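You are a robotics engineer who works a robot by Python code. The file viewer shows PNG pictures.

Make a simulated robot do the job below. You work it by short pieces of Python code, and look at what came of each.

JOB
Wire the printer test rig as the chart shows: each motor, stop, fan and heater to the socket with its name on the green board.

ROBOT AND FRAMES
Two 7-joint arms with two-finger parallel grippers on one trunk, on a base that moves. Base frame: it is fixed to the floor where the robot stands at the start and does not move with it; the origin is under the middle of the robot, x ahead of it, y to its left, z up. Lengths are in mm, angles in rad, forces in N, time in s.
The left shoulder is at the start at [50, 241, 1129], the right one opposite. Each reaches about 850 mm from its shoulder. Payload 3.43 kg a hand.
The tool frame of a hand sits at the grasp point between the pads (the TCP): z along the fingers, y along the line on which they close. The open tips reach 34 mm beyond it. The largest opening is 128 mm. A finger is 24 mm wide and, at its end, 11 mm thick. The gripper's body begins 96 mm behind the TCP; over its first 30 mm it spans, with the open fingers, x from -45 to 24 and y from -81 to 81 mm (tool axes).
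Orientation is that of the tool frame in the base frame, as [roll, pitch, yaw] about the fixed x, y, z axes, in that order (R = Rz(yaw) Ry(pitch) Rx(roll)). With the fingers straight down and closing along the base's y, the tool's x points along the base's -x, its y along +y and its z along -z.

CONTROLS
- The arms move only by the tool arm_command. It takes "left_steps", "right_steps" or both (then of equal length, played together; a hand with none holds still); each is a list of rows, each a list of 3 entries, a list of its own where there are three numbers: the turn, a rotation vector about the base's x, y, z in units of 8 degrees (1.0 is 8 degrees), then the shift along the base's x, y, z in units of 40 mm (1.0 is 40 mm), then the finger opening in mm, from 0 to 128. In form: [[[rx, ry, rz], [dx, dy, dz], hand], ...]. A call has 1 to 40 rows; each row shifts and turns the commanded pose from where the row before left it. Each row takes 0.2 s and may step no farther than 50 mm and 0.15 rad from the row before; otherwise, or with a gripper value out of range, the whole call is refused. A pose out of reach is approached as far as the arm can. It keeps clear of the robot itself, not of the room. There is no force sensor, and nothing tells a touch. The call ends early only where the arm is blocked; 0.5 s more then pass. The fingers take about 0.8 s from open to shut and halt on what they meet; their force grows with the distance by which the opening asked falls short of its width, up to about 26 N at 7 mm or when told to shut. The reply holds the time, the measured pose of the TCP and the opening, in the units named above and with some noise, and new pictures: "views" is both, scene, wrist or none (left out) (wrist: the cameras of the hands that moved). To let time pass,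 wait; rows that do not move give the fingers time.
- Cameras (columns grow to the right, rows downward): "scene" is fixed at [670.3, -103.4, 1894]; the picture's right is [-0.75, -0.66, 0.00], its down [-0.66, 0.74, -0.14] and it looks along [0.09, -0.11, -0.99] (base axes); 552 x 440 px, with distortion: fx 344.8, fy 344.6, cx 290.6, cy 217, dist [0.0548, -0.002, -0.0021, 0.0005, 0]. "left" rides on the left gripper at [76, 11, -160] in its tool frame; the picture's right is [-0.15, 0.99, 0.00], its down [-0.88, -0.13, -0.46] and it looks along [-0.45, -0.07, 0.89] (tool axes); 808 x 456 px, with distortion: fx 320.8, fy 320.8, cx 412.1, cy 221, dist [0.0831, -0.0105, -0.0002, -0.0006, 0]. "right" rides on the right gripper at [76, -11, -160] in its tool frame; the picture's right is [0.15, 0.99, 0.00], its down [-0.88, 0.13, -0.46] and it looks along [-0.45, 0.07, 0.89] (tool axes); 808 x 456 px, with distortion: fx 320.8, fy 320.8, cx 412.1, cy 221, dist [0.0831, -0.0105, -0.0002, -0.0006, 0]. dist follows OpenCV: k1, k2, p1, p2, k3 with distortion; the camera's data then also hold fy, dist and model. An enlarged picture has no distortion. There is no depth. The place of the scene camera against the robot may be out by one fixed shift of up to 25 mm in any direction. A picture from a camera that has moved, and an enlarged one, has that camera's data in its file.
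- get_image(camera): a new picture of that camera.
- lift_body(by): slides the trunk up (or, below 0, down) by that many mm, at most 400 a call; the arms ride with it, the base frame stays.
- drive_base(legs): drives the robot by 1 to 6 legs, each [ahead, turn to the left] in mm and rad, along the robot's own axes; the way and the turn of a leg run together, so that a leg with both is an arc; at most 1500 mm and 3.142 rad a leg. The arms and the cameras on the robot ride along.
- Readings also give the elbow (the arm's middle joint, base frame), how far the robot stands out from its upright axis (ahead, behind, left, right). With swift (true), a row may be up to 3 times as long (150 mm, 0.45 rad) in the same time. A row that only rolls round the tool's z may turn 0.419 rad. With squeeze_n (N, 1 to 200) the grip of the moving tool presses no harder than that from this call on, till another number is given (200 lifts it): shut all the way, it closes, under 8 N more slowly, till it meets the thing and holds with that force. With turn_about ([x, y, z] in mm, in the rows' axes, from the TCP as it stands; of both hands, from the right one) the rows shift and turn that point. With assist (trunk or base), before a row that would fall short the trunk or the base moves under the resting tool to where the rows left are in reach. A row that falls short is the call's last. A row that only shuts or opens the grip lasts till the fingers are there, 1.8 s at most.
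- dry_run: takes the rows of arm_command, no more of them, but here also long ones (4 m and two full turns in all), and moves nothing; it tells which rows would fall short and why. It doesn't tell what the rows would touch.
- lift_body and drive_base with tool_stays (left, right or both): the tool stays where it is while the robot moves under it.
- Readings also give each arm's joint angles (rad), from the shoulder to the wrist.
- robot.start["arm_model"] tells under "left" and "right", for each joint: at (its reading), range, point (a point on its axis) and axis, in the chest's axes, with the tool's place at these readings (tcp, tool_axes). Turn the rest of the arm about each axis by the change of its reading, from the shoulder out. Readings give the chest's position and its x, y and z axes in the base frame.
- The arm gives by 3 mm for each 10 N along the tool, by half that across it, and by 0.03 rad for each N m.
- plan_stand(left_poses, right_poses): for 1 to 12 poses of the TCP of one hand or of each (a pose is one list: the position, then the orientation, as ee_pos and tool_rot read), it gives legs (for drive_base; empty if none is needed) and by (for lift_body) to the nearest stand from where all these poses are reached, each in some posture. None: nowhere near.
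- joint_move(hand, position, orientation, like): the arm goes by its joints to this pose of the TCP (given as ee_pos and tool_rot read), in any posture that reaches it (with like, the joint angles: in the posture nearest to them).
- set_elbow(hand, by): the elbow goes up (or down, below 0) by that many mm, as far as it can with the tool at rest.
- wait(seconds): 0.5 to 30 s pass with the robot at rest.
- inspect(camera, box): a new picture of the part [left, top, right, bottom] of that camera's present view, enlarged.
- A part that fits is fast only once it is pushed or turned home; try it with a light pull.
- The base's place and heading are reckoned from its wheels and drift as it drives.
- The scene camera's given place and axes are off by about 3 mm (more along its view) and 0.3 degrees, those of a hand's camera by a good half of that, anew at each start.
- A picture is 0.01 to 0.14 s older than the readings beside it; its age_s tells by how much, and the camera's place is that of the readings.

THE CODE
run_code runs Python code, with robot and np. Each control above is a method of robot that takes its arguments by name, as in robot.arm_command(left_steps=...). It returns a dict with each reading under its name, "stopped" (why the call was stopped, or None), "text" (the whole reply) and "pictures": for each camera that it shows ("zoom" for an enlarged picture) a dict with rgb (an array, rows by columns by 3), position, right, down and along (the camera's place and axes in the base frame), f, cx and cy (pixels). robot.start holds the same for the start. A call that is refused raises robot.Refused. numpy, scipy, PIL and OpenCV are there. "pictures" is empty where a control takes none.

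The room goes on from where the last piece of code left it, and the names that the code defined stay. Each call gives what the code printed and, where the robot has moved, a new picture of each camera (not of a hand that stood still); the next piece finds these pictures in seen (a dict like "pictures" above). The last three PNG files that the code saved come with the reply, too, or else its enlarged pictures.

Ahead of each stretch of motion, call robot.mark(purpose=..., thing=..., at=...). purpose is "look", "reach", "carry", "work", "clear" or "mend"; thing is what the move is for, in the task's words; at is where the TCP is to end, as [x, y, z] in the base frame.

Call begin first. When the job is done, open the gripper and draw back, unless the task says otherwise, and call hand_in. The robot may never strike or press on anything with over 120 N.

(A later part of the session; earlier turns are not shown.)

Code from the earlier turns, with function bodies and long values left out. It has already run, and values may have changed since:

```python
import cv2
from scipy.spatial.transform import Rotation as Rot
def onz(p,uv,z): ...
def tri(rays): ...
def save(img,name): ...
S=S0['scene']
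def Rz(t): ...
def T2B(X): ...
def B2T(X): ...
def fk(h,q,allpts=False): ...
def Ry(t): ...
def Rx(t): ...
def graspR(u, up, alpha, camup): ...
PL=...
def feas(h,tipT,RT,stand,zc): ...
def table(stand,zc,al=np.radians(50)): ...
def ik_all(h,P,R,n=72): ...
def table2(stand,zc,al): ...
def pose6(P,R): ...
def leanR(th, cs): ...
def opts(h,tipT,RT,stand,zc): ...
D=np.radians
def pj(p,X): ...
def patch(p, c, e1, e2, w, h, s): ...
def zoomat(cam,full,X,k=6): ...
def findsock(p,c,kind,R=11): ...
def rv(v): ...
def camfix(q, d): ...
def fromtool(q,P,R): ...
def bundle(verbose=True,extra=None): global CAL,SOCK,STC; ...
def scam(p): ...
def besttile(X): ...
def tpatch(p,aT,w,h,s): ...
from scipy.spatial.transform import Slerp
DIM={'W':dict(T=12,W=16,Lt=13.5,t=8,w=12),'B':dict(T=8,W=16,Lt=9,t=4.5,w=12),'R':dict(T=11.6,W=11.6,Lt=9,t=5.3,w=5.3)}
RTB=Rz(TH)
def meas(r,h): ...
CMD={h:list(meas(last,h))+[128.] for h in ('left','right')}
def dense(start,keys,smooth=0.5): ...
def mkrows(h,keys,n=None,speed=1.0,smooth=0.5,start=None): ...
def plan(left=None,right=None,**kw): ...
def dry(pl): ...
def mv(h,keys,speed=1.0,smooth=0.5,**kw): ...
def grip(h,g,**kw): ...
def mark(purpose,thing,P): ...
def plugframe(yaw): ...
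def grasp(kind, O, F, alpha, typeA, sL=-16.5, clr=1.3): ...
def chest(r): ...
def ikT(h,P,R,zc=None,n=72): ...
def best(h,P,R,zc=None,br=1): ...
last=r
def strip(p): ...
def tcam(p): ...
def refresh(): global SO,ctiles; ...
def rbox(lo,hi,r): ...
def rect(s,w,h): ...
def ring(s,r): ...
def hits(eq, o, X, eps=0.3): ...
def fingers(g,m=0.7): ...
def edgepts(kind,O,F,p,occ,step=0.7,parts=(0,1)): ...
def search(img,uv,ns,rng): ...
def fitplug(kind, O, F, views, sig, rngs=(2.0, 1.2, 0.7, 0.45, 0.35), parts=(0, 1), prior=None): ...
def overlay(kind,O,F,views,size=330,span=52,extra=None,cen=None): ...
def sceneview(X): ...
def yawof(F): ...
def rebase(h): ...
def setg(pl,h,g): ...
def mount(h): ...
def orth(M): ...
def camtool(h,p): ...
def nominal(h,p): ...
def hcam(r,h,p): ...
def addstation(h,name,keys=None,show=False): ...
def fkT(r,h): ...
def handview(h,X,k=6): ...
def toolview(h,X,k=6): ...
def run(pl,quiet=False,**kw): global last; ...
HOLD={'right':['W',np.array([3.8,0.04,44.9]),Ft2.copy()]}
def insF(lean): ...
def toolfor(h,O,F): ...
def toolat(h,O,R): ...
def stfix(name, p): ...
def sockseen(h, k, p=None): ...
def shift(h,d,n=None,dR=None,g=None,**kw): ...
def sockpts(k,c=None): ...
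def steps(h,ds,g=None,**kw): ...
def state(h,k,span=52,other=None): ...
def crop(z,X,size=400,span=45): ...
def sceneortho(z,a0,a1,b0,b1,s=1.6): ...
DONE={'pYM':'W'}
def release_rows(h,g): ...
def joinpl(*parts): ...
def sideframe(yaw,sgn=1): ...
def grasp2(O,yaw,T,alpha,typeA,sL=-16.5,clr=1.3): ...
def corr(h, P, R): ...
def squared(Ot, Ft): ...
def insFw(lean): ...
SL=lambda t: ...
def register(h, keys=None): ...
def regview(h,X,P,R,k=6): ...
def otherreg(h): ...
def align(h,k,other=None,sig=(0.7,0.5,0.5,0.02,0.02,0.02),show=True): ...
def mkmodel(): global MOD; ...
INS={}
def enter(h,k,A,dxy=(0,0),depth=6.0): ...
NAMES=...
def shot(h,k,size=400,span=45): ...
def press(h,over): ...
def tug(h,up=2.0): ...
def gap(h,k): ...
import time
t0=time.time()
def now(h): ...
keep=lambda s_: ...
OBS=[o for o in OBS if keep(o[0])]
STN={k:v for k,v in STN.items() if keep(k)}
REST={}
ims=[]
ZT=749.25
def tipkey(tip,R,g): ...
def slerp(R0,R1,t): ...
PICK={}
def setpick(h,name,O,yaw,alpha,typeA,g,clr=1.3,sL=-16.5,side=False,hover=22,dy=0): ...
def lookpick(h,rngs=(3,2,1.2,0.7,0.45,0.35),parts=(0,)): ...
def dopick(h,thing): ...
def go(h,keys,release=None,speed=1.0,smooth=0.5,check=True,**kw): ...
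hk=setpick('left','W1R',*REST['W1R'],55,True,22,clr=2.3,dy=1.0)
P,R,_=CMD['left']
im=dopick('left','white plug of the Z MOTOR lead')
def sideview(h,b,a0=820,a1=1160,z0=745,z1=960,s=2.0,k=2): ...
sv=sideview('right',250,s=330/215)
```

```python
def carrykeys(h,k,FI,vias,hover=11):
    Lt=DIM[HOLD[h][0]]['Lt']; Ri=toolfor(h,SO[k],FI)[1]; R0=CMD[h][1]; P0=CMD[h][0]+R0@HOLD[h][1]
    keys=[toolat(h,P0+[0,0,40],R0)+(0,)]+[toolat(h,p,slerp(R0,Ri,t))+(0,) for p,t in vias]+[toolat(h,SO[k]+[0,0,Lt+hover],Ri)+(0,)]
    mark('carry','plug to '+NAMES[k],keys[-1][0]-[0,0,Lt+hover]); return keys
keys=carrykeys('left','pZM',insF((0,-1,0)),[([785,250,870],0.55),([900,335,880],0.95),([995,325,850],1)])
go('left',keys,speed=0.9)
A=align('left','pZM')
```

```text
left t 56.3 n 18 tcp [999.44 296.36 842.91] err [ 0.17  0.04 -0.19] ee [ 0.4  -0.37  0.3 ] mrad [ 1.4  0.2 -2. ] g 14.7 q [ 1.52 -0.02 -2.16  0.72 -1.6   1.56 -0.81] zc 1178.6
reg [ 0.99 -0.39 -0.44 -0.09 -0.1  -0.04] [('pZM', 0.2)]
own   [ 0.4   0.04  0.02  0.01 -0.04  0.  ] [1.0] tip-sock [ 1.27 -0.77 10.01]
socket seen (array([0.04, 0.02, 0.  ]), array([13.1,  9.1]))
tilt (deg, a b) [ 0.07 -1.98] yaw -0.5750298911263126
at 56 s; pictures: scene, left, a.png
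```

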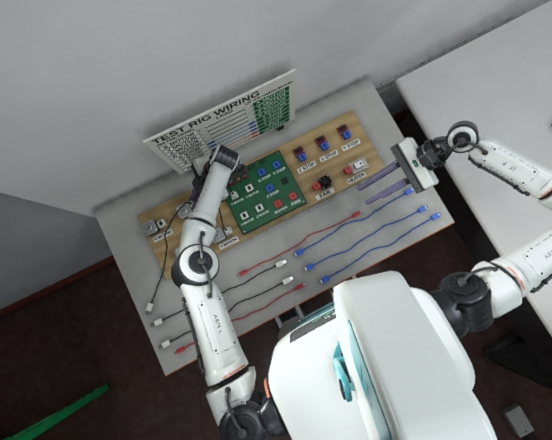

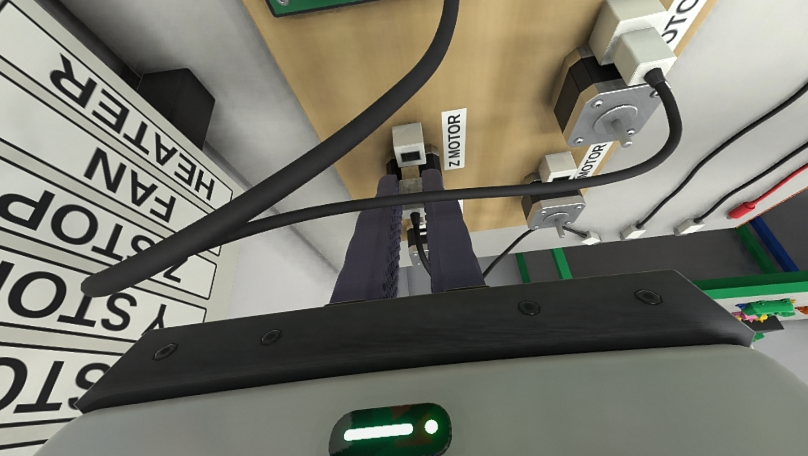

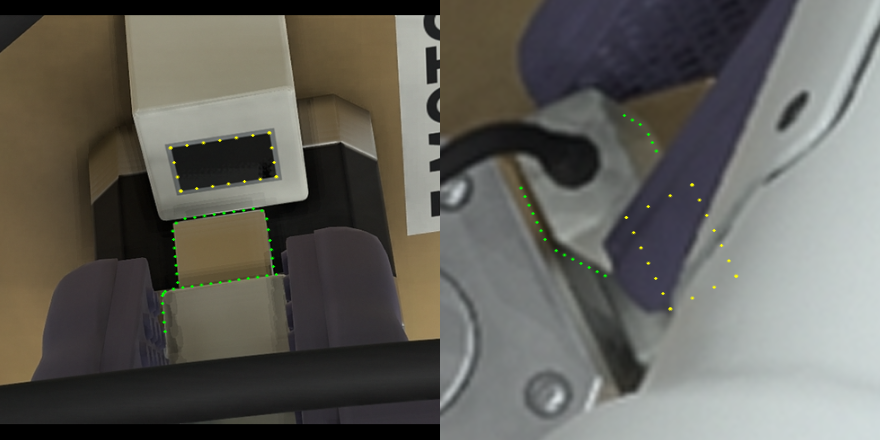

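```python
def seat(h,k,A,dxy=(0,0),over=8.0):
    d=enter(h,k,A,dxy=dxy); ims=[shot(h,k,330)]
    return d,ims
A=align('left','pZM',sig=(0.7,0.3,0.3,0.004,0.004,0.004),show=False)
d=enter('left','pZM',A)
save(shot('left','pZM'),'a.png')
```

```text
reg [ 0.99 -0.39 -0.44 -0.09 -0.1  -0.04] [('pZM', 0.2)]
own   [ 0.2   0.02  0.03  0.   -0.    0.  ] [0.98] tip-sock [ 1.24 -0.35 10.21]
socket seen (array([0.03, 0.02, 0.  ]), array([13.1,  9.1]))
tilt (deg, a b) [ 0.03 -0.08] yaw -0.15671201841774232
left t 57.8 n 6 tcp [998.71 297.36 827.76] err [0.68 0.69 0.87] ee [0.18 0.01 1.2 ] mrad [ 3.9 -2.2  0.7] g 14.7 q [ 1.48 -0.03 -2.17  0.69 -1.61  1.54 -0.81] zc 1178.7
depth reached 4.4 of 6.0 commanded
at 58 s; pictures: scene, left, a.png
```

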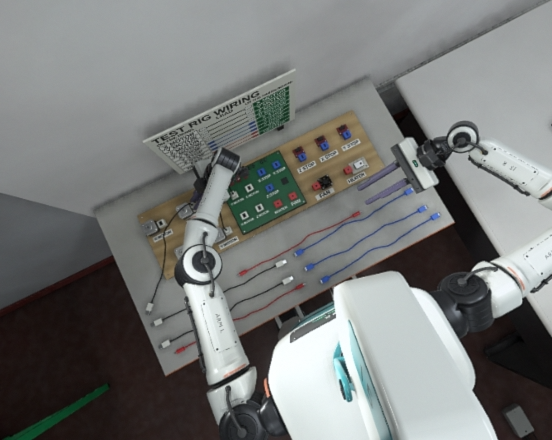

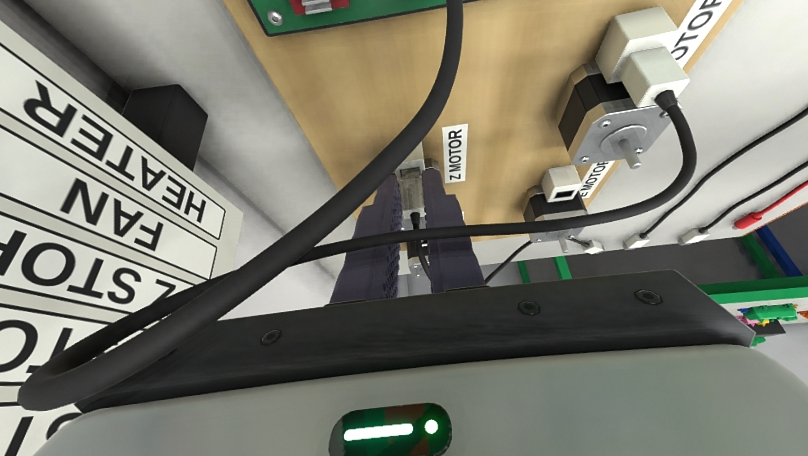

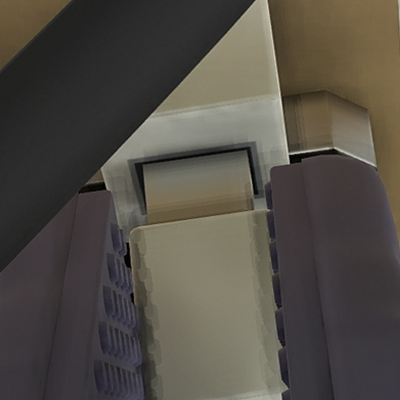

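```python
press('left',7.5); ims=[shot('left','pZM')]
z=now('left'); 
save(np.hstack(ims),'a.png')
```

```text
left t 59.1 n 5 tcp [999.63 296.23 819.24] err [ 1.6  -0.44  6.84] ee [ 2.72 -0.2   6.8 ] mrad [13.7 -1.   2. ] g 14.7 q [ 1.44 -0.06 -2.18  0.61 -1.62  1.53 -0.84] zc 1179.3
gap 0.31, arm gives 7.8
at 59 s; pictures: scene, left, a.png
```

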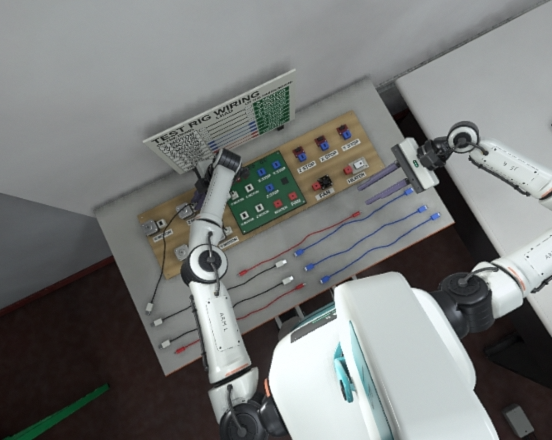

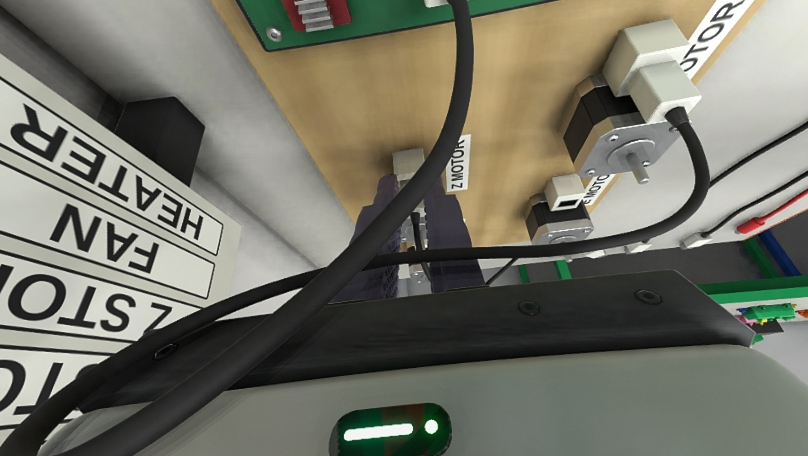

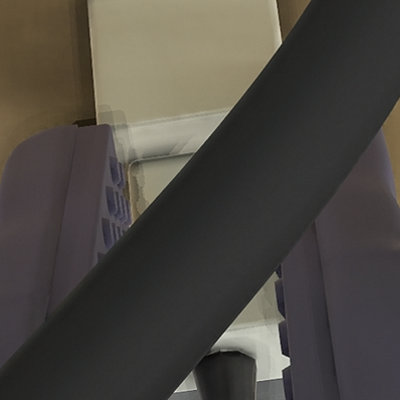

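```python
tug('left',2.2); im=shot('left','pZM',448)
save(np.hstack([im,sceneortho(760,680,960,300,640,1.6)[:448]]),'a.png')
```

```text
left t 59.8 n 2 tcp [999.69 297.11 818.46] err [ 1.66  0.44 -3.64] ee [ 2.73  0.34 -2.5 ] mrad [ 0.1  1.4 -3. ] g 14.7 q [ 1.46 -0.04 -2.17  0.66 -1.62  1.53 -0.82] zc 1179.1
gap under pull -0.84
at 60 s; pictures: scene, a.png
```

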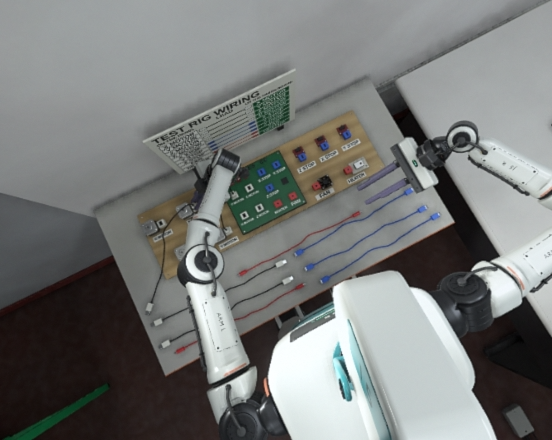

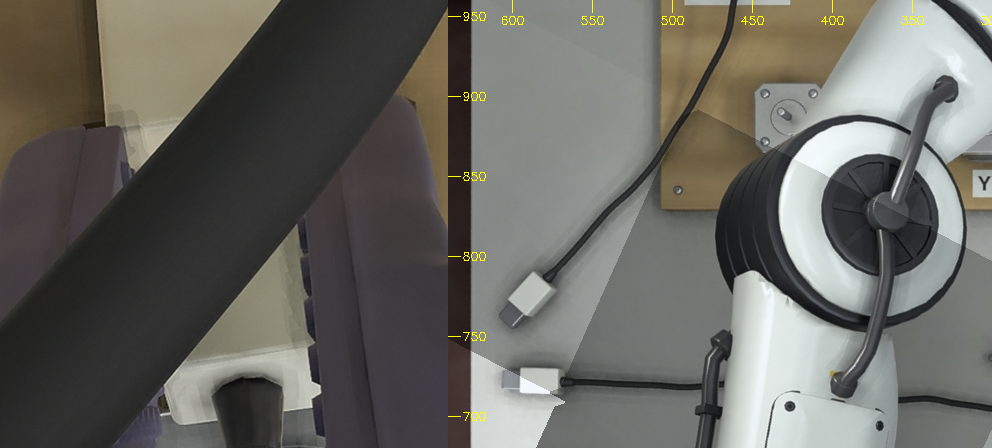

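```python
DONE['pZM']='W'
def scenefit(kind,O,yaw,side=False):
    O=np.array([O[0],O[1],ZT+(8 if side else DIM[kind]['T']/2)]); F=(sideframe if side else plugframe)(D(yaw)); V=[sceneview(O)]
    O1,F1,inf=fitplug(kind,O,F,V,[4,0.1,4,0.005,0.2,0.005] if side else [4,4,0.1,0.005,0.005,0.2],rngs=(4,3,2,1.5,1.0,0.7))
    print('scene fit',O1,round(np.degrees(yawof(F1)),1),inf['q']); return O1,yawof(F1),overlay(kind,O1,F1,V,size=300)
O1,yw,im=scenefit('W',[767,594],140)
for al in (45,50):
    hk=setpick('left','W1L',O1,yw,al,True,28)
    o,d=ikT('left',hk[0]-[0,0,22],hk[1]); o=[s for s in o if s[0][5]>0 and s[0][1]<1.57]
    print(al,d)
    for s in o[::2]: print('  ',s[0],s[1],round(s[2],2))
save(im,'a.png')
```

```text
scene fit [768.17 597.38 755.25] 137.1 [0.51]
45 519.8868025426234
   [ 0.93  0.83 -1.28  1.24 -2.18  1.99  2.78] [ 232.61  456.81 -128.93] 0.01
   [ 1.08  0.85 -1.53  1.24 -2.02  1.91  2.84] [ 244.55  459.92 -103.77] 0.1
   [ 1.23  0.84 -1.79  1.24 -1.87  1.81  2.88] [257.57 458.29 -79.01] 0.13
   [ 1.36  0.8  -2.03  1.24 -1.72  1.71  2.9 ] [271.29 451.96 -55.41] 0.1
   [ 1.48  0.75 -2.26  1.24 -1.58  1.61  2.91] [285.28 441.13 -33.68] 0.1
   [ 1.58  0.68 -2.46  1.24 -1.44  1.5   2.9 ] [299.12 426.12 -14.48] 0.1
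   [ 1.6  -0.11  2.53  1.24  0.07  0.97  2.23] [359.68 217.65  -6.89] 0.04
   [ 1.54 -0.19  2.37  1.24  0.28  0.98  2.11] [356.4  196.32 -24.76] 0.19
   [ 1.46 -0.26  2.21  1.24  0.48  1.02  2.  ] [350.81 178.25 -45.44] 0.15
   [ 1.37 -0.31  2.04  1.24  0.67  1.08  1.9 ] [343.07 164.   -68.3 ] 0.09
   [ 1.27 -0.35  1.87  1.24  0.85  1.15  1.82] [333.43 153.99 -92.63] 0.06
   [ 1.17 -0.37  1.69  1.24  1.02  1.23  1.75] [ 322.17  148.53 -117.71] 0.03
   [ 1.06 -0.37  1.51  1.24  1.17  1.32  1.7 ] [ 309.64  147.79 -142.76] 0.03
   [ 0.96 -0.35  1.33  1.24  1.32  1.42  1.67] [ 296.22  151.79 -167.03] 0.05
   [ 0.86 -0.32  1.15  1.24  1.46  1.52  1.65] [ 282.31  160.4  -189.79] 0.08
   [ 0.77 -0.27  0.98  1.24  1.6   1.63  1.65] [ 268.35  173.37 -210.33] 0.13
   [ 0.69 -0.21  0.82  1.24  1.75  1.73  1.66] [ 254.74  190.3  -228.04] 0.19
   [ 0.62 -0.14  0.66  1.24  1.89  1.83  1.68] [ 241.91  210.68 -242.37] 0.18
   [ 0.56 -0.05  0.51  1.24  2.05  1.92  1.72] [ 230.25  233.89 -252.9 ] 0.09
50 535.4571350967713
   [ 1.    0.76 -1.41  1.14 -2.15  2.01  2.78] [ 251.24  441.1  -126.5 ] 0.0
   [ 1.12  0.77 -1.65  1.14 -1.98  1.92  2.83] [ 263.13  441.88 -103.73] 0.09
   [ 1.25  0.75 -1.88  1.14 -1.83  1.83  2.87] [275.73 438.28 -81.62] 0.14
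   [ 1.36  0.71 -2.11  1.14 -1.68  1.74  2.88] [288.65 430.42 -60.84] 0.12
   [ 1.46  0.66 -2.31  1.14 -1.53  1.64  2.89] [301.5  418.53 -42.03] 0.12
   [ 1.53  0.59 -2.51  1.14 -1.38  1.55  2.88] [313.88 402.98 -25.74] 0.06
   [ 1.52 -0.15  2.46  1.14  0.09  1.08  2.25] [357.29 208.64 -31.96] 0.11
   [ 1.45 -0.21  2.3   1.14  0.29  1.09  2.15] [352.47 190.32 -49.33] 0.19
   [ 1.38 -0.27  2.13  1.14  0.48  1.13  2.05] [345.64 175.27 -69.01] 0.13
   [ 1.29 -0.31  1.96  1.14  0.66  1.18  1.96] [337.01 163.95 -90.41] 0.09
   [ 1.2  -0.34  1.78  1.14  0.83  1.25  1.89] [ 326.83  156.69 -112.87] 0.06
   [ 1.1  -0.35  1.6   1.14  1.    1.32  1.83] [ 315.42  153.72 -135.7 ] 0.05
   [ 1.   -0.34  1.42  1.14  1.15  1.41  1.78] [ 303.13  155.14 -158.23] 0.06
   [ 0.91 -0.32  1.24  1.14  1.3   1.5   1.75] [ 290.32  160.89 -179.76] 0.08
   [ 0.82 -0.28  1.07  1.14  1.45  1.59  1.73] [ 277.39  170.8  -199.63] 0.12
   [ 0.74 -0.23  0.9   1.14  1.59  1.68  1.72] [ 264.73  184.58 -217.25] 0.17
   [ 0.67 -0.17  0.74  1.14  1.74  1.78  1.73] [ 252.72  201.8  -232.08] 0.23
   [ 0.61 -0.1   0.58  1.14  1.89  1.87  1.76] [ 241.73  221.93 -243.66] 0.13
   [ 0.57 -0.02  0.43  1.14  2.05  1.96  1.8 ] [ 232.09  244.38 -251.66] 0.05
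at 60 s; pictures: a.png
```

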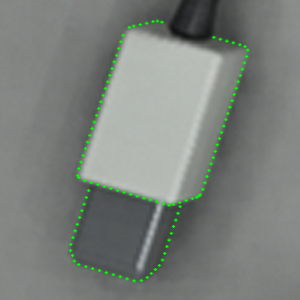

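```python
def rollkeys(R0,R1,sgn,ts):
    # orientations between R0 and R1 that include a half turn about the tool's z in the sense sgn
    R1f=R1@Rz(np.pi); return [slerp(R0,R1f,t)@Rz(sgn*np.pi*t) for t in ts]
hk=setpick('left','W1L',O1,yw-D(2),48,True,30)
P,R,_=CMD['left']; Rb=rollkeys(R,hk[1],-1,[0.35,0.7,1.0])
keys=[(P-75*R[:,2],R,28),tipkey([960,380,950],Rb[0],30),tipkey([870,490,930],Rb[1],30),tipkey([785,580,830],Rb[2],30),hk]
mark('clear','let go of the plug in the Z MOTOR socket, on to the other plug of its lead',hk[0])
go('left',keys,release=28)
PICK['left']['yaw']=yw
im=lookpick('left'); save(im,'a.png')
```

```text
left t 67.1 n 32 tcp [793.08 574.45 803.13] err [ 0.9   1.02 -0.9 ] ee [ 0.68  0.67 -0.13] mrad [ 0.2 -0.9  0.8] g 29.9 q [ 1.52  0.73 -2.28  1.26 -1.58  1.67  2.9 ] zc 1179.6
plug [768.14 598.26 755.15] 137.3 moved [ 0.63 -0.62 -0.1  -0.   -0.    0.  ] q [0.96] reg [0. 0. 0.] 0
at 67 s; pictures: scene, left, a.png
```

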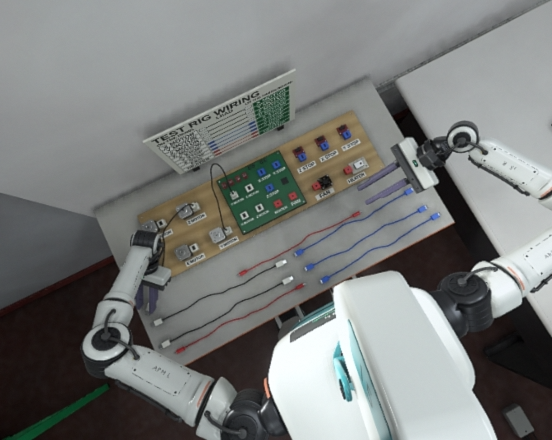

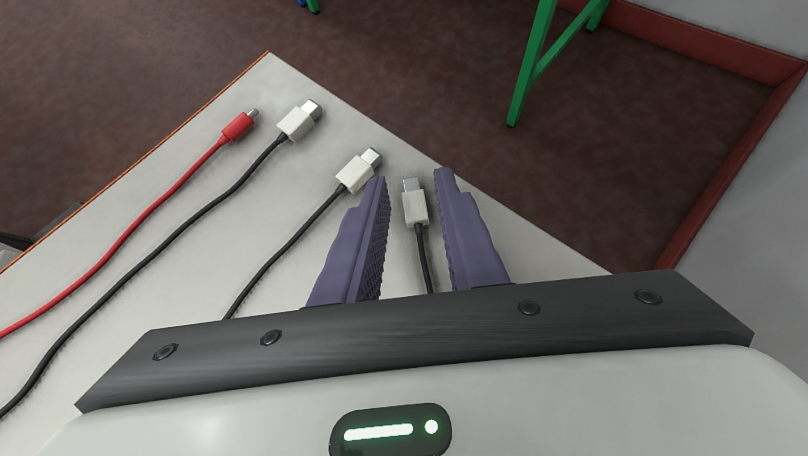

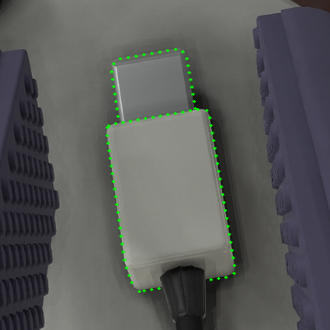

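```python
PICK['left']['clr']=1.5
im=dopick('left','second white plug of the Z MOTOR lead'); save(im,'b.png')
keys=carrykeys('left','bZM',insF((0,1,0)),[([775,480,890],0.4),([800,290,925],0.85),([890,145,870],1)])
go('left',keys,speed=0.9)
A=align('left','bZM','right',sig=(0.7,0.4,0.5,0.008,0.008,0.008))
```

```text
left t 68.3 n 4 tcp [793.2  573.74 781.64] err [ 1.03 -0.52 -1.5 ] ee [ 0.96 -0.6  -0.84] mrad [-2.  -1.8 -5.6] g 29.9 q [ 1.44  0.71 -2.23  1.18 -1.59  1.66  2.89] zc 1179.1
plug [767.77 597.46 755.11] 137.4 moved [-0.27  0.84 -0.14  0.   -0.    0.  ] q [0.97] reg [0. 0. 0.] 0
in tool [ 3.65  0.01 43.58] want [ 2.45 -0.84 43.05] low corner above table 0.9
opening 14.9
held [ 3.32 -0.07 43.45] [-0.32  0.07 -0.15 -0.   -0.    0.01] [1.0]
left t 73.5 n 20 tcp [900.03 163.37 840.33] err [ 0.64 -1.56 -1.25] ee [ 1.01 -1.52 -1.38] mrad [-5.6 -1.7 -2.7] g 14.9 q [ 1.34  0.7  -1.76  1.53 -1.05  0.74  2.03] zc 1179.4
reg [-0.1   0.91 -0.73  0.2   0.25  0.27] [('bEM', 0.3), ('bXM', 0.2), ('bYS', 0.3), ('bZS', 0.4)]
own   [ 0.17  0.09 -0.2   0.   -0.    0.  ] [0.91] tip-sock [ 0.41 -1.06  8.99]
both  [ 0.03  0.18  0.19 -0.    0.    0.  ] [0.9, 0.94] tip-sock [ 0.3  -0.77  9.14] other reg [-0.97 -0.6   0.14] 11
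socket seen None
tilt (deg, a b) [-0.2  -0.58] yaw -0.03999654649491811
at 74 s; pictures: scene, left, b.png, a.png
```

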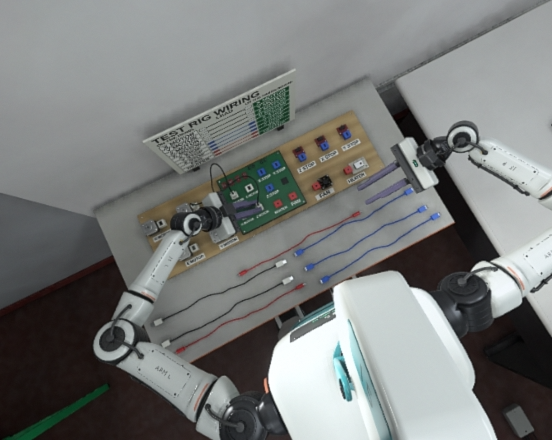

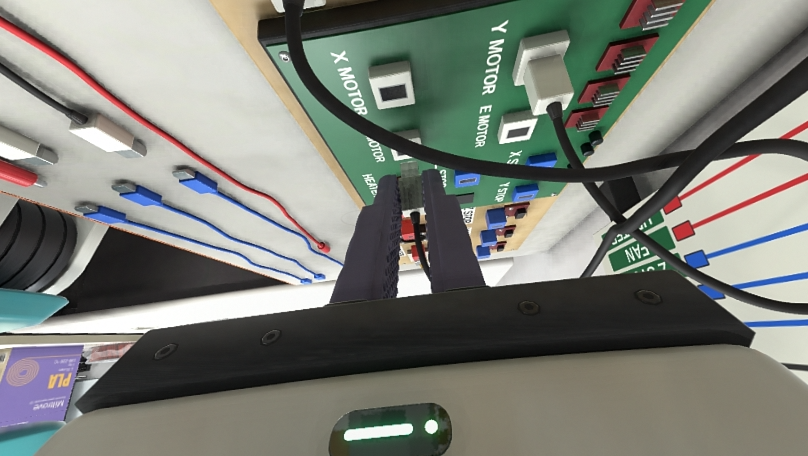

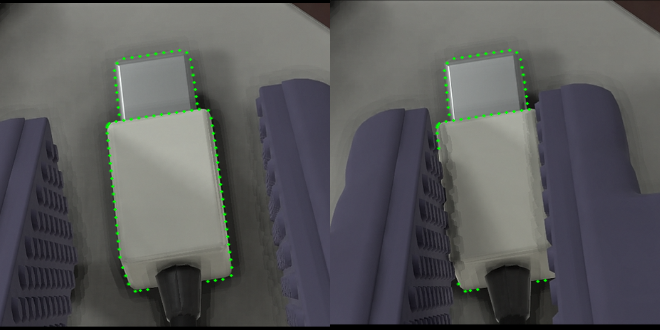

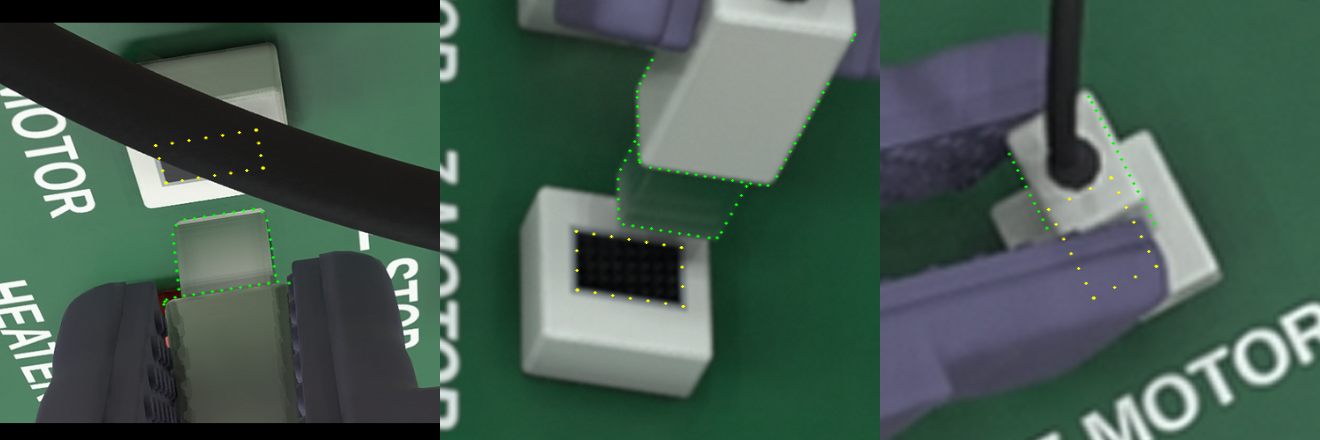

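```python
def finish(h,k,A,dxy=(0,0),over=8.0,other=None,dotug=True,mind=2.8):
    d=enter(h,k,A,dxy=dxy); ims=[shot(h,k,330)]
    if d>mind:
        z=press(h,over); ims.append(shot(h,k,330)); g=gap(h,k)
        if dotug and min(z,g)<1.0: tug(h,2.0); ims.append(shot(h,k,330)); gap(h,k)
    if other: ims.append(shot(other,k,330,span=60))
    save(np.hstack(ims),'a.png')
finish('left','bZM',A,other='right')
```

```text
left t 75.0 n 6 tcp [899.44 165.28 827.03] err [ 0.35 -0.41  0.58] ee [ 1.03 -1.01  0.96] mrad [-6.9 -1.2 -3.1] g 14.9 q [ 1.31  0.7  -1.75  1.5  -1.04  0.74  1.99] zc 1179.5
depth reached 3.4 of 6.0 commanded
left t 76.3 n 5 tcp [899.3  165.11 816.87] err [ 0.22 -0.59  5.42] ee [ 0.32 -1.39  5.86] mrad [-14.6  -2.7  -2.6] g 14.9 q [ 1.28  0.69 -1.75  1.48 -1.03  0.73  1.96] zc 1179.5
gap -0.35, arm gives 7.7
registered shoulder-socket [ 0.22  0.04 -0.5 ] refit [ 0.31 -0.03 -0.38] q [0.93] n 5
left t 77.0 n 2 tcp [899.64 164.27 817.31] err [ 0.56 -1.43 -4.14] ee [ 0.31 -1.93 -3.74] mrad [ 0.4 -1.1  0.8] g 14.9 q [ 1.3   0.69 -1.76  1.49 -1.05  0.72  2.  ] zc 1177.9
gap under pull -0.31
registered shoulder-socket [ 0.18  0.17 -0.4 ] refit [ 0.24  0.13 -0.27] q [0.73] n 5
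at 77 s; pictures: scene, left, a.png
```

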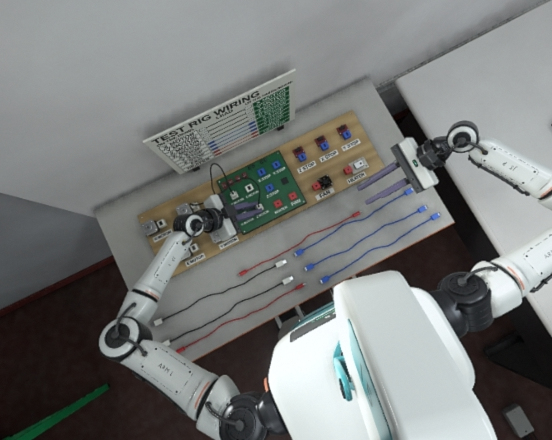

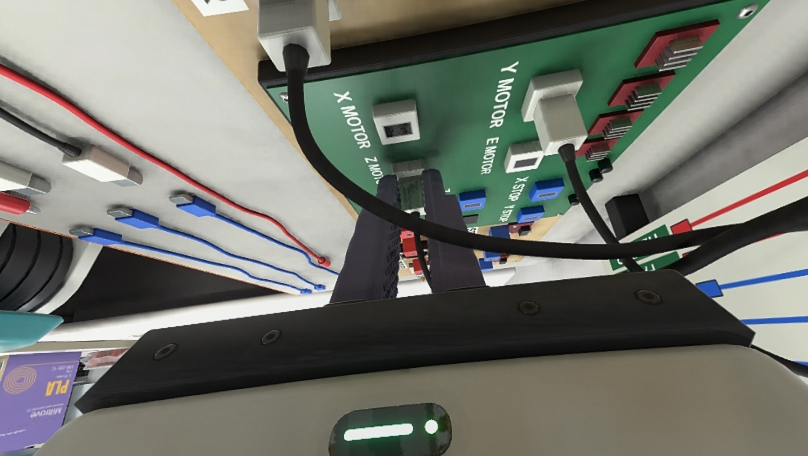

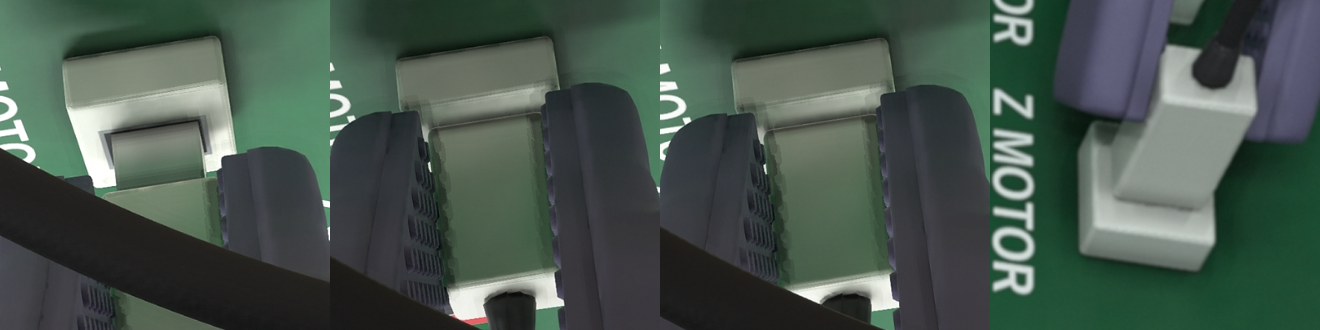

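```python
DONE['bZM']='W'
hk=setpick('left','W2R',*REST['W2R'],49,False,26,clr=1.4)
P,R,_=CMD['left']
mark('clear','let go of the plug in Z MOTOR on the green board, on to the next white lead',hk[0])
go('left',[(P-70*R[:,2],R,26),tipkey([770,185,860],slerp(R,hk[1],0.7),26),hk],release=26)
im=lookpick('left'); save(im,'b.png')
save(np.hstack([sceneortho(860,800,1140,0,480,1.5)[:430],sideview('right',140,s=2.0)[:430]]),'a.png')
```

```text
left t 79.7 n 9 tcp [707.73 186.23 801.41] err [-0.13 -1.46 -2.41] ee [ 0.43 -1.89 -1.62] mrad [-6.1 -2.6  1.5] g 25.9 q [ 1.19  1.08 -1.98  2.12 -1.35  0.34  2.12] zc 1177.0
plug [707.73 150.98 755.01] -91.9 moved [ 2.26  0.12 -0.24  0.    0.01 -0.03] q [0.99] reg [0.66 0.29 0.07] 1
at 80 s; pictures: scene, left, b.png, a.png
```

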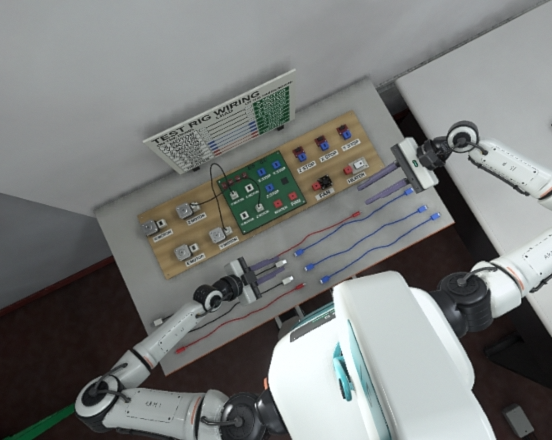

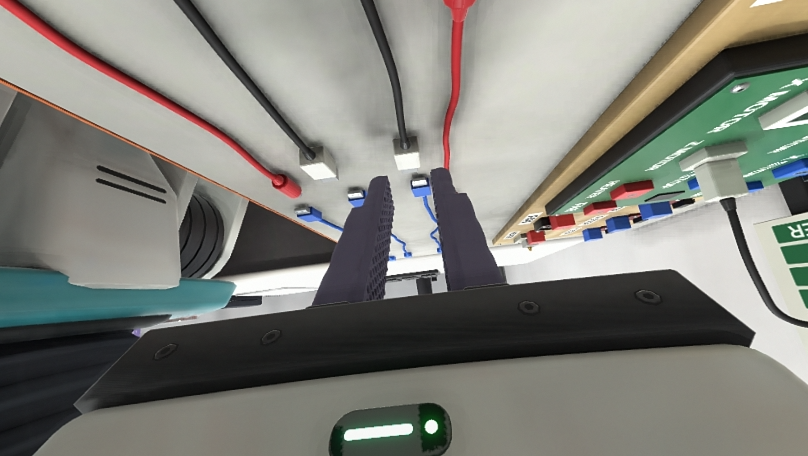

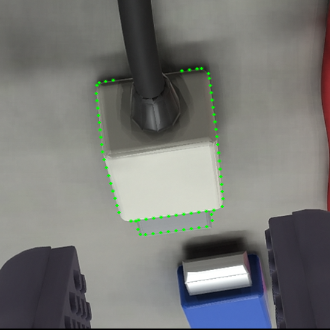

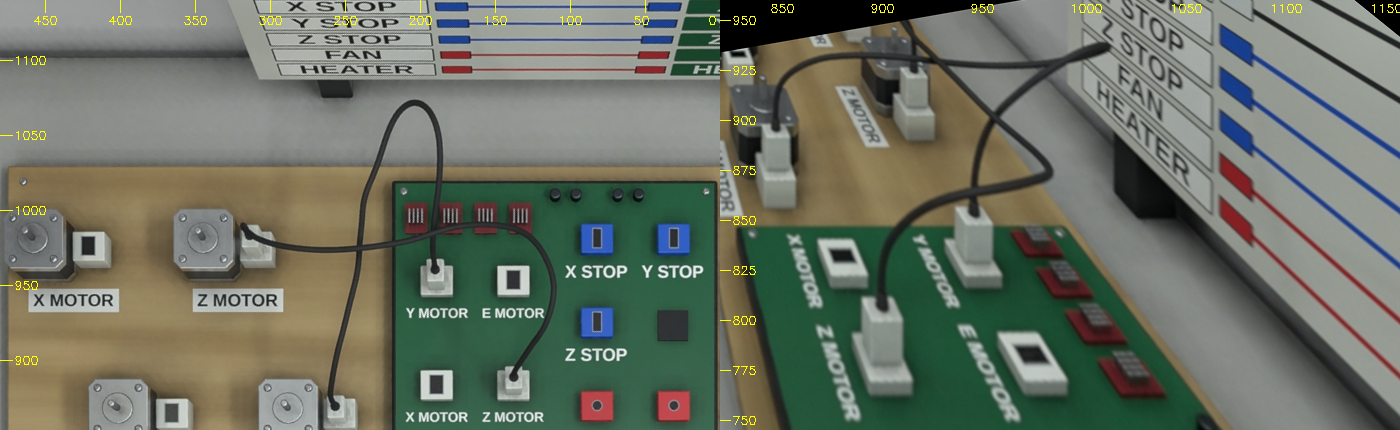

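```python
def lookpick(h,rngs=(3,2,1.2,0.7,0.45,0.35),parts=(0,),ss=None):
    d=PICK[h]; d.setdefault('anchor',d['O'].copy()); P,R,x,rs=register(h); F=(sideframe if d['side'] else plugframe)(d['yaw'])
    occ=[P+f@R.T for f in fingers(last[h+'_gripper_width'])]; V=[(regview(h,d['O']-6*F[:,0],P,R),occ)]
    sz=0.3 if len(rs)>=4 else 0.55; ss=ss or (2.0 if d['typeA'] else 0.9)
    sig=[ss,sz,3,0.005,0.1,0.005] if d['side'] else [ss,3,sz,0.005,0.005,0.1]
    O1,F1,inf=fitplug(d['kind'],d['O'],F,V,sig,parts=parts,rngs=rngs,prior=(d['anchor'],F))
    print('plug',O1,round(np.degrees(yawof(F1)),1),'off anchor',np.round(inf['x'],2),'q',inf['q'],'reg',x[:3],len(rs))
    d.update(O=O1,yaw=yawof(F1),P=P,R=R,O1=O1,F1=F1,q=inf['q'][0],x=inf['x'],nreg=len(rs))
    return overlay(d['kind'],O1,F1,V,size=330)
def anchorby(h,other):
    d=PICK[h]; P2,R2,_,_=otherreg(other); F=(sideframe if d['side'] else plugframe)(d['yaw']); O=np.array([d['O'][0],d['O'][1],ZT+d['T']/2])
    P,R=now(h); V=[(regview(other,O,P2,R2),[P+f@R.T for f in fingers(last[h+'_gripper_width'])])]
    O1,F1,inf=fitplug(d['kind'],O,F,V,[3,0.05,3,0.005,0.05,0.005] if d['side'] else [3,3,0.05,0.005,0.005,0.05],parts=(0,),rngs=(3,2,1.2,0.7,0.5)); print('other camera',O1,inf['q'])
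    return O1,overlay(d['kind'],O1,F1,V,size=330)
Oa,ima=anchorby('left','right')
PICK['left']['anchor']=0.5*(Oa+np.r_[REST['W2R'][0][:2],ZT+6])
im=lookpick('left')
im2=dopick('left','white plug of the X MOTOR lead'); save(np.hstack([ima,im,im2]),'a.png')
```

```text
other camera [707.32 150.53 755.25] [0.88]
plug [707.71 150.78 754.95] -91.9 off anchor [ 1.1   0.27 -0.3   0.    0.   -0.  ] q [0.96] reg [0.66 0.29 0.07] 1
left t 80.8 n 4 tcp [709.31 186.17 783.92] err [ 0.96 -0.2   0.05] ee [1.07 0.39 0.93] mrad [-6.7 -9.4  3.1] g 25.9 q [ 1.14  1.04 -1.96  2.06 -1.3   0.35  2.03] zc 1177.0
plug [707.42 150.45 755.58] -92.1 off anchor [ 1.43 -0.01  0.33 -0.    0.   -0.  ] q [1.0] reg [0. 0. 0.] 0
in tool [-2.07 -0.92 45.58] want [-3.24 -0.28 43.27] low corner above table 3.5
opening 15.2
held [-2.89 -0.07 45.91] [ 0.8  -0.07  0.4   0.   -0.    0.  ] [0.96]
at 82 s; pictures: scene, left, a.png
```

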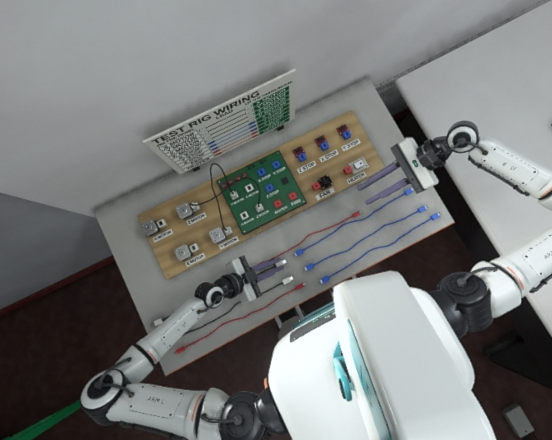

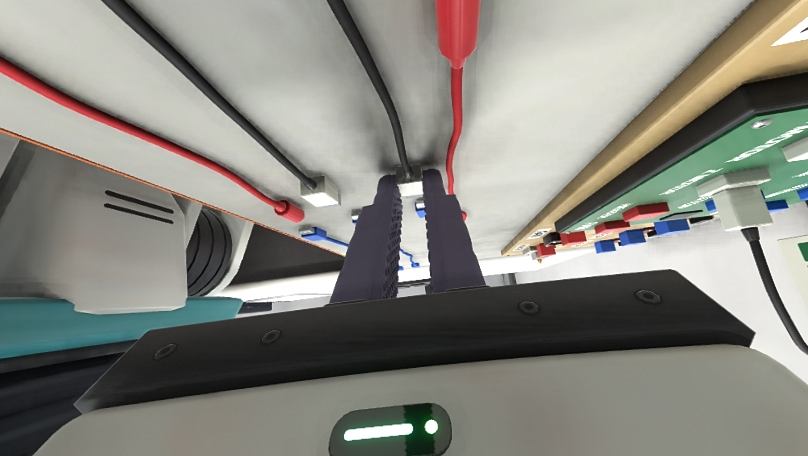

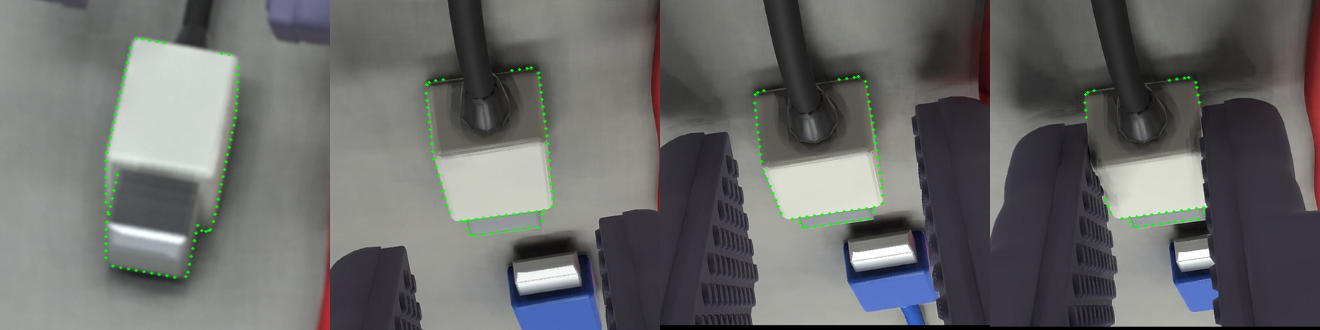

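```python
keys=carrykeys('left','bXM',insF((0,-1,0)),[([765,175,860],0.5),([865,195,870],0.95),([897,194,840],1)])
go('left',keys,speed=0.9)
A=align('left','bXM',sig=(1.0,0.4,0.6,0.006,0.008,0.006))
```

```text
left t 85.4 n 16 tcp [901.25 164.28 842.55] err [ 1.62 -1.   -1.29] ee [ 1.8  -0.95  0.07] mrad [-8.1  2.5 -5.4] g 15.1 q [ 1.42 -0.23 -1.98  0.85 -1.74  1.83  2.67] zc 1181.1
reg [ 0.42 -0.03  0.09 -0.01 -0.08  0.02] [('bEM', 0.1)]
own   [ 0.01  0.01  0.23  0.   -0.01  0.  ] [1.0] tip-sock [ 2.08 -1.8   9.57]
socket seen (array([-0.62, -3.18, -0.  ]), array([13.9,  3.5]))
tilt (deg, a b) [-0.14 -1.08] yaw -0.3742505198505313
at 85 s; pictures: scene, left, a.png
```

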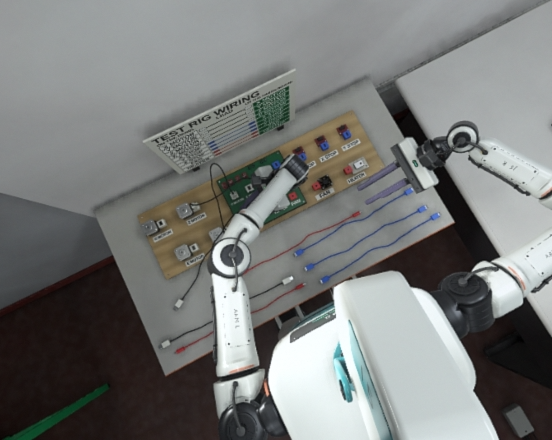

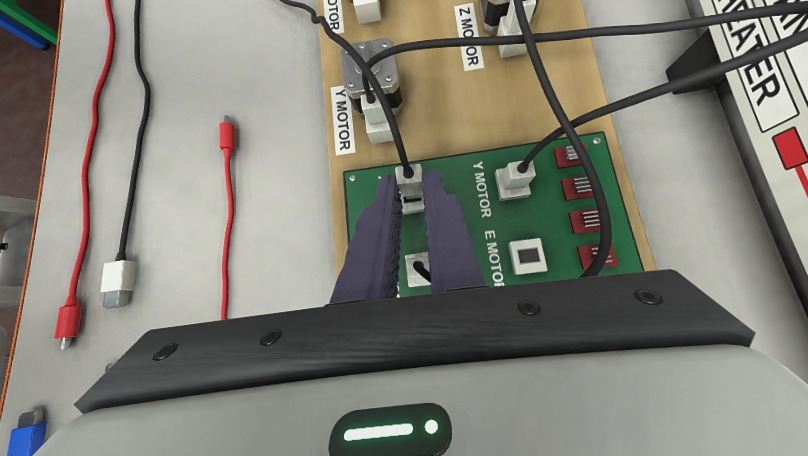

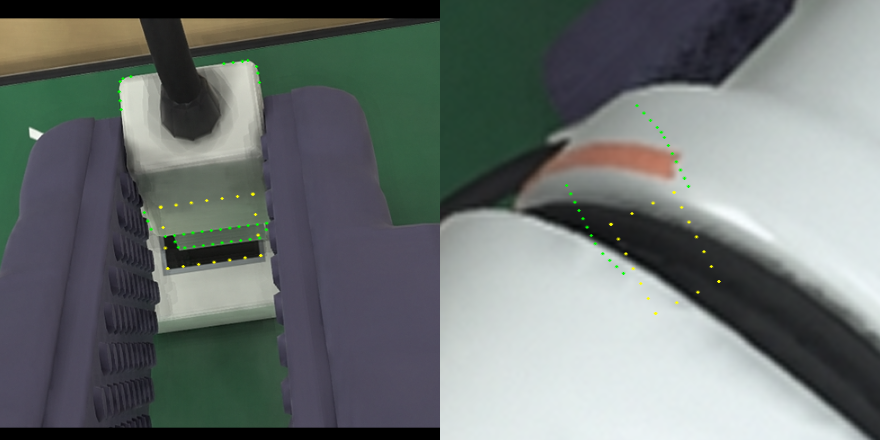

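```python
def lower(h,k,A,H=3.0,dxy=(0,0),fixrot=True):
    kind=HOLD[h][0]; HOLD[h]=[kind,A['Ot'],A['Ft']]; d=SO[k]+[dxy[0],dxy[1],H]-A['tip']
    P,R,g=CMD[h]; dR=np.eye(3)
    if fixrot:
        w=np.cross(A['F'][:,0],[0,0,-1.]); dR=rv(w)
    c=P+R@(A['Ot']+DIM[kind]['Lt']*A['Ft'][:,0])
    mark('carry',NAMES[k]+': plug into the socket',P+d-[0,0,H+DIM[kind]['Lt']])
    run({h:mkrows(h,[(c+dR@(P-c)+d,dR@R,g)],n=3)})
lower('left','bXM',A)
A=align('left','bXM',sig=(0.7,0.3,0.4,0.006,0.005,0.006))
```

```text
left t 86.5 n 3 tcp [898.56 166.23 835.86] err [ 1.13  0.08 -0.88] ee [ 1.23 -0.74 -0.14] mrad [-6.8 -0.1 -5.6] g 15.1 q [ 1.4  -0.25 -2.    0.84 -1.76  1.83  2.68] zc 1181.1
reg [ 0.23 -0.58  0.02 -0.07 -0.04 -0.08] [('bEM', 0.1)]
own   [ 0.08 -0.    0.01  0.   -0.   -0.  ] [0.97] tip-sock [-0.54  0.53  3.28]
socket seen (array([-0.38, -3.22, -0.  ]), array([12.3,  2.7]))
tilt (deg, a b) [ 0.14 -0.13] yaw -0.42544479528951984
at 87 s; pictures: scene, left, a.png
```

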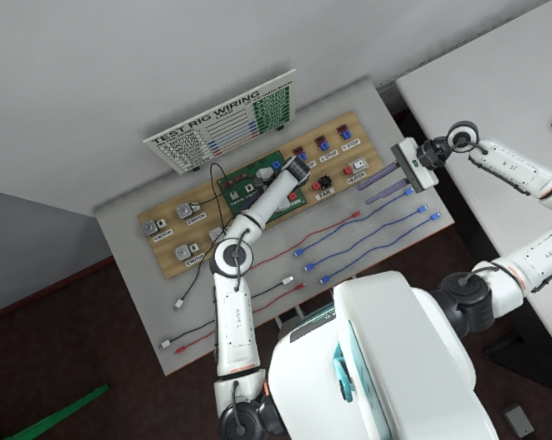

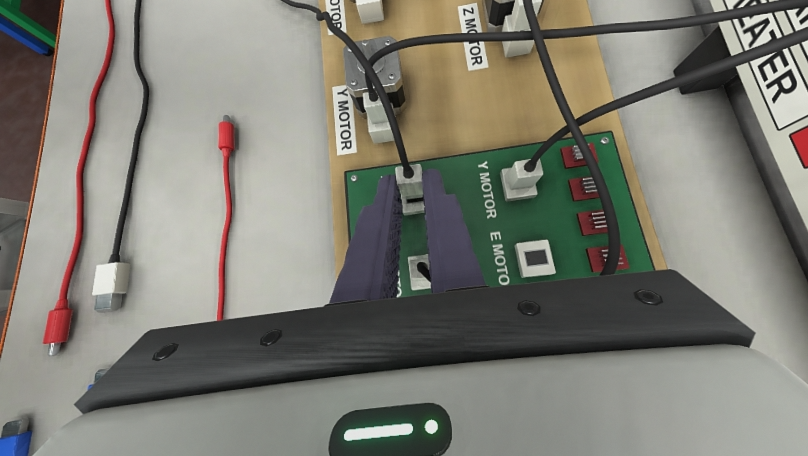

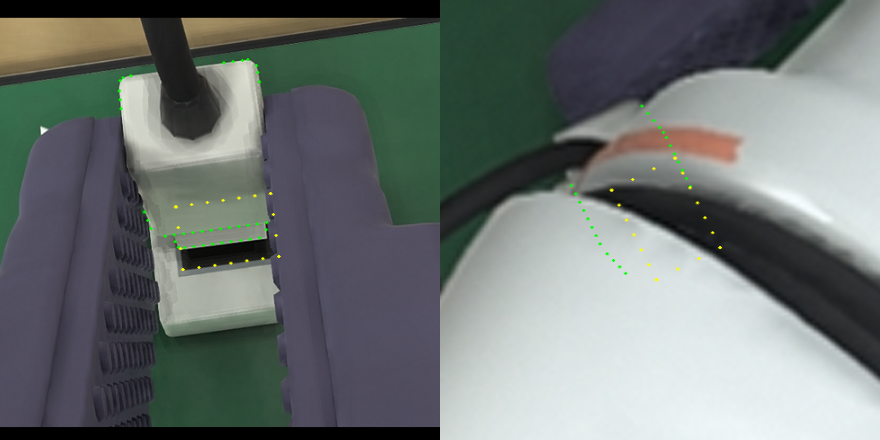

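```python
def enter(h,k,A,dxy=(0,0),depth=6.0):
    kind=HOLD[h][0]; Lt=DIM[kind]['Lt']; HOLD[h]=[kind,A['Ot'],A['Ft']]
    tip=A['O']+Lt*A['F'][:,0]; d=SO[k]-tip; d[:2]+=dxy; H=-d[2]
    INS[h]=dict(k=k,zseat=CMD[h][0][2]-(A['O'][2]-SO[k][2]))
    mark('carry',NAMES[k]+': plug into the socket',CMD[h][0]+[d[0],d[1],-H-Lt])
    if H>5: ds=[[d[0]*0.7,d[1]*0.7,-(H-1.5)*0.45],[d[0]*0.3,d[1]*0.3,-(H-1.5)*0.4],[0,0,-(H-1.5)*0.15-0.5]]
    else: ds=[[d[0],d[1],-(H-1)]]
    steps(h,ds+[[0,0,-2],[0,0,-(depth-1)/2],[0,0,-(depth-1)/2]])
    P,R=now(h); z=(P+R@HOLD[h][1])[2]-SO[k][2]; print('depth reached %.1f of %.1f commanded'%(Lt-z,depth)); return Lt-z
finish('left','bXM',A)
```

```text
left t 87.6 n 4 tcp [898.84 165.35 827.91] err [ 0.87 -0.27  0.46] ee [ 0.94 -0.86  1.05] mrad [-1.9 -0.4 -6.1] g 15.1 q [ 1.38 -0.26 -2.    0.8  -1.76  1.82  2.67] zc 1181.1
depth reached 4.5 of 6.0 commanded
left t 88.8 n 5 tcp [900.03 164.88 818.86] err [ 2.06 -0.73  6.4 ] ee [2.59 0.42 6.55] mrad [ 8.2 -2.2 -2.6] g 15.1 q [ 1.35 -0.29 -2.02  0.74 -1.78  1.81  2.65] zc 1181.1
gap -0.31, arm gives 7.7
registered shoulder-socket [-0.18 -0.15 -0.54] refit [-0.16  0.01 -0.45] q [1.0] n 1
left t 89.5 n 2 tcp [899.61 165.76 819.09] err [ 1.64  0.14 -3.36] ee [ 1.09 -0.69 -2.65] mrad [-12.8   2.6  -7.1] g 15.1 q [ 1.37 -0.26 -2.01  0.79 -1.77  1.8   2.67] zc 1182.0
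gap under pull -0.67
registered shoulder-socket [-0.09  0.05 -0.79] refit [-0.06  0.21 -0.72] q [1.0] n 1
at 90 s; pictures: scene, left, a.png
```

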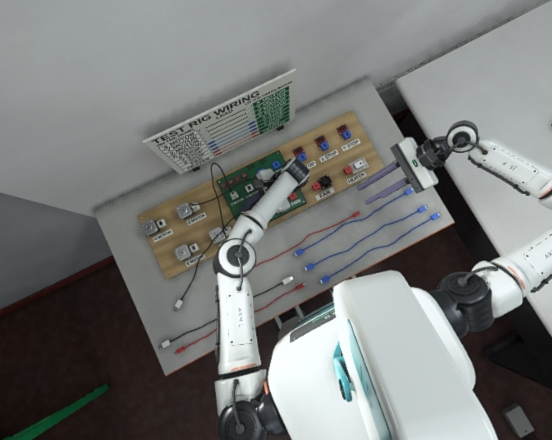

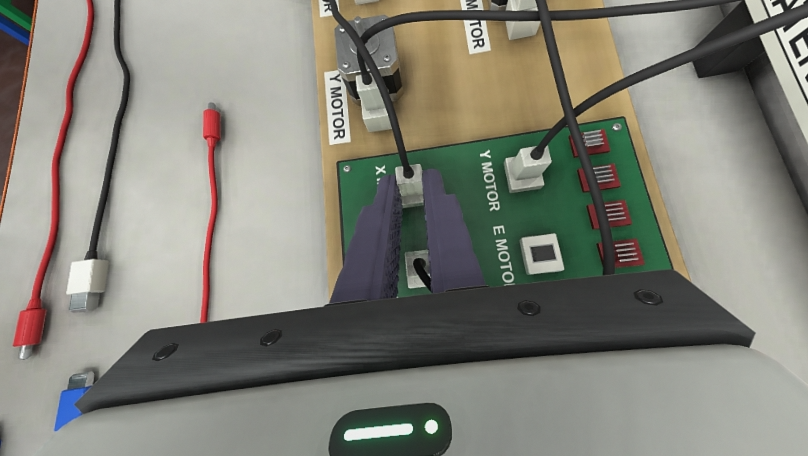

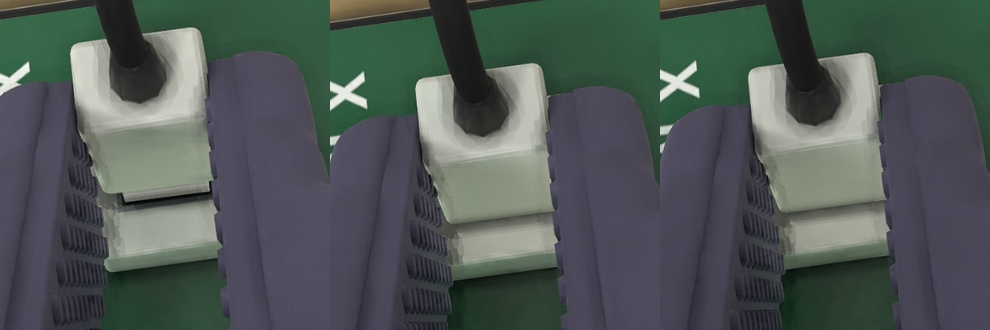

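```python
DONE['bXM']='W'
im=sceneortho(758,620,880,380,620,1.8)
c=B2T(onz(scam(S),(177.5,305),756)); print(c)
save(im,'a.png')
```

```text
[741.67 509.92 756.  ]
at 90 s; pictures: a.png
```

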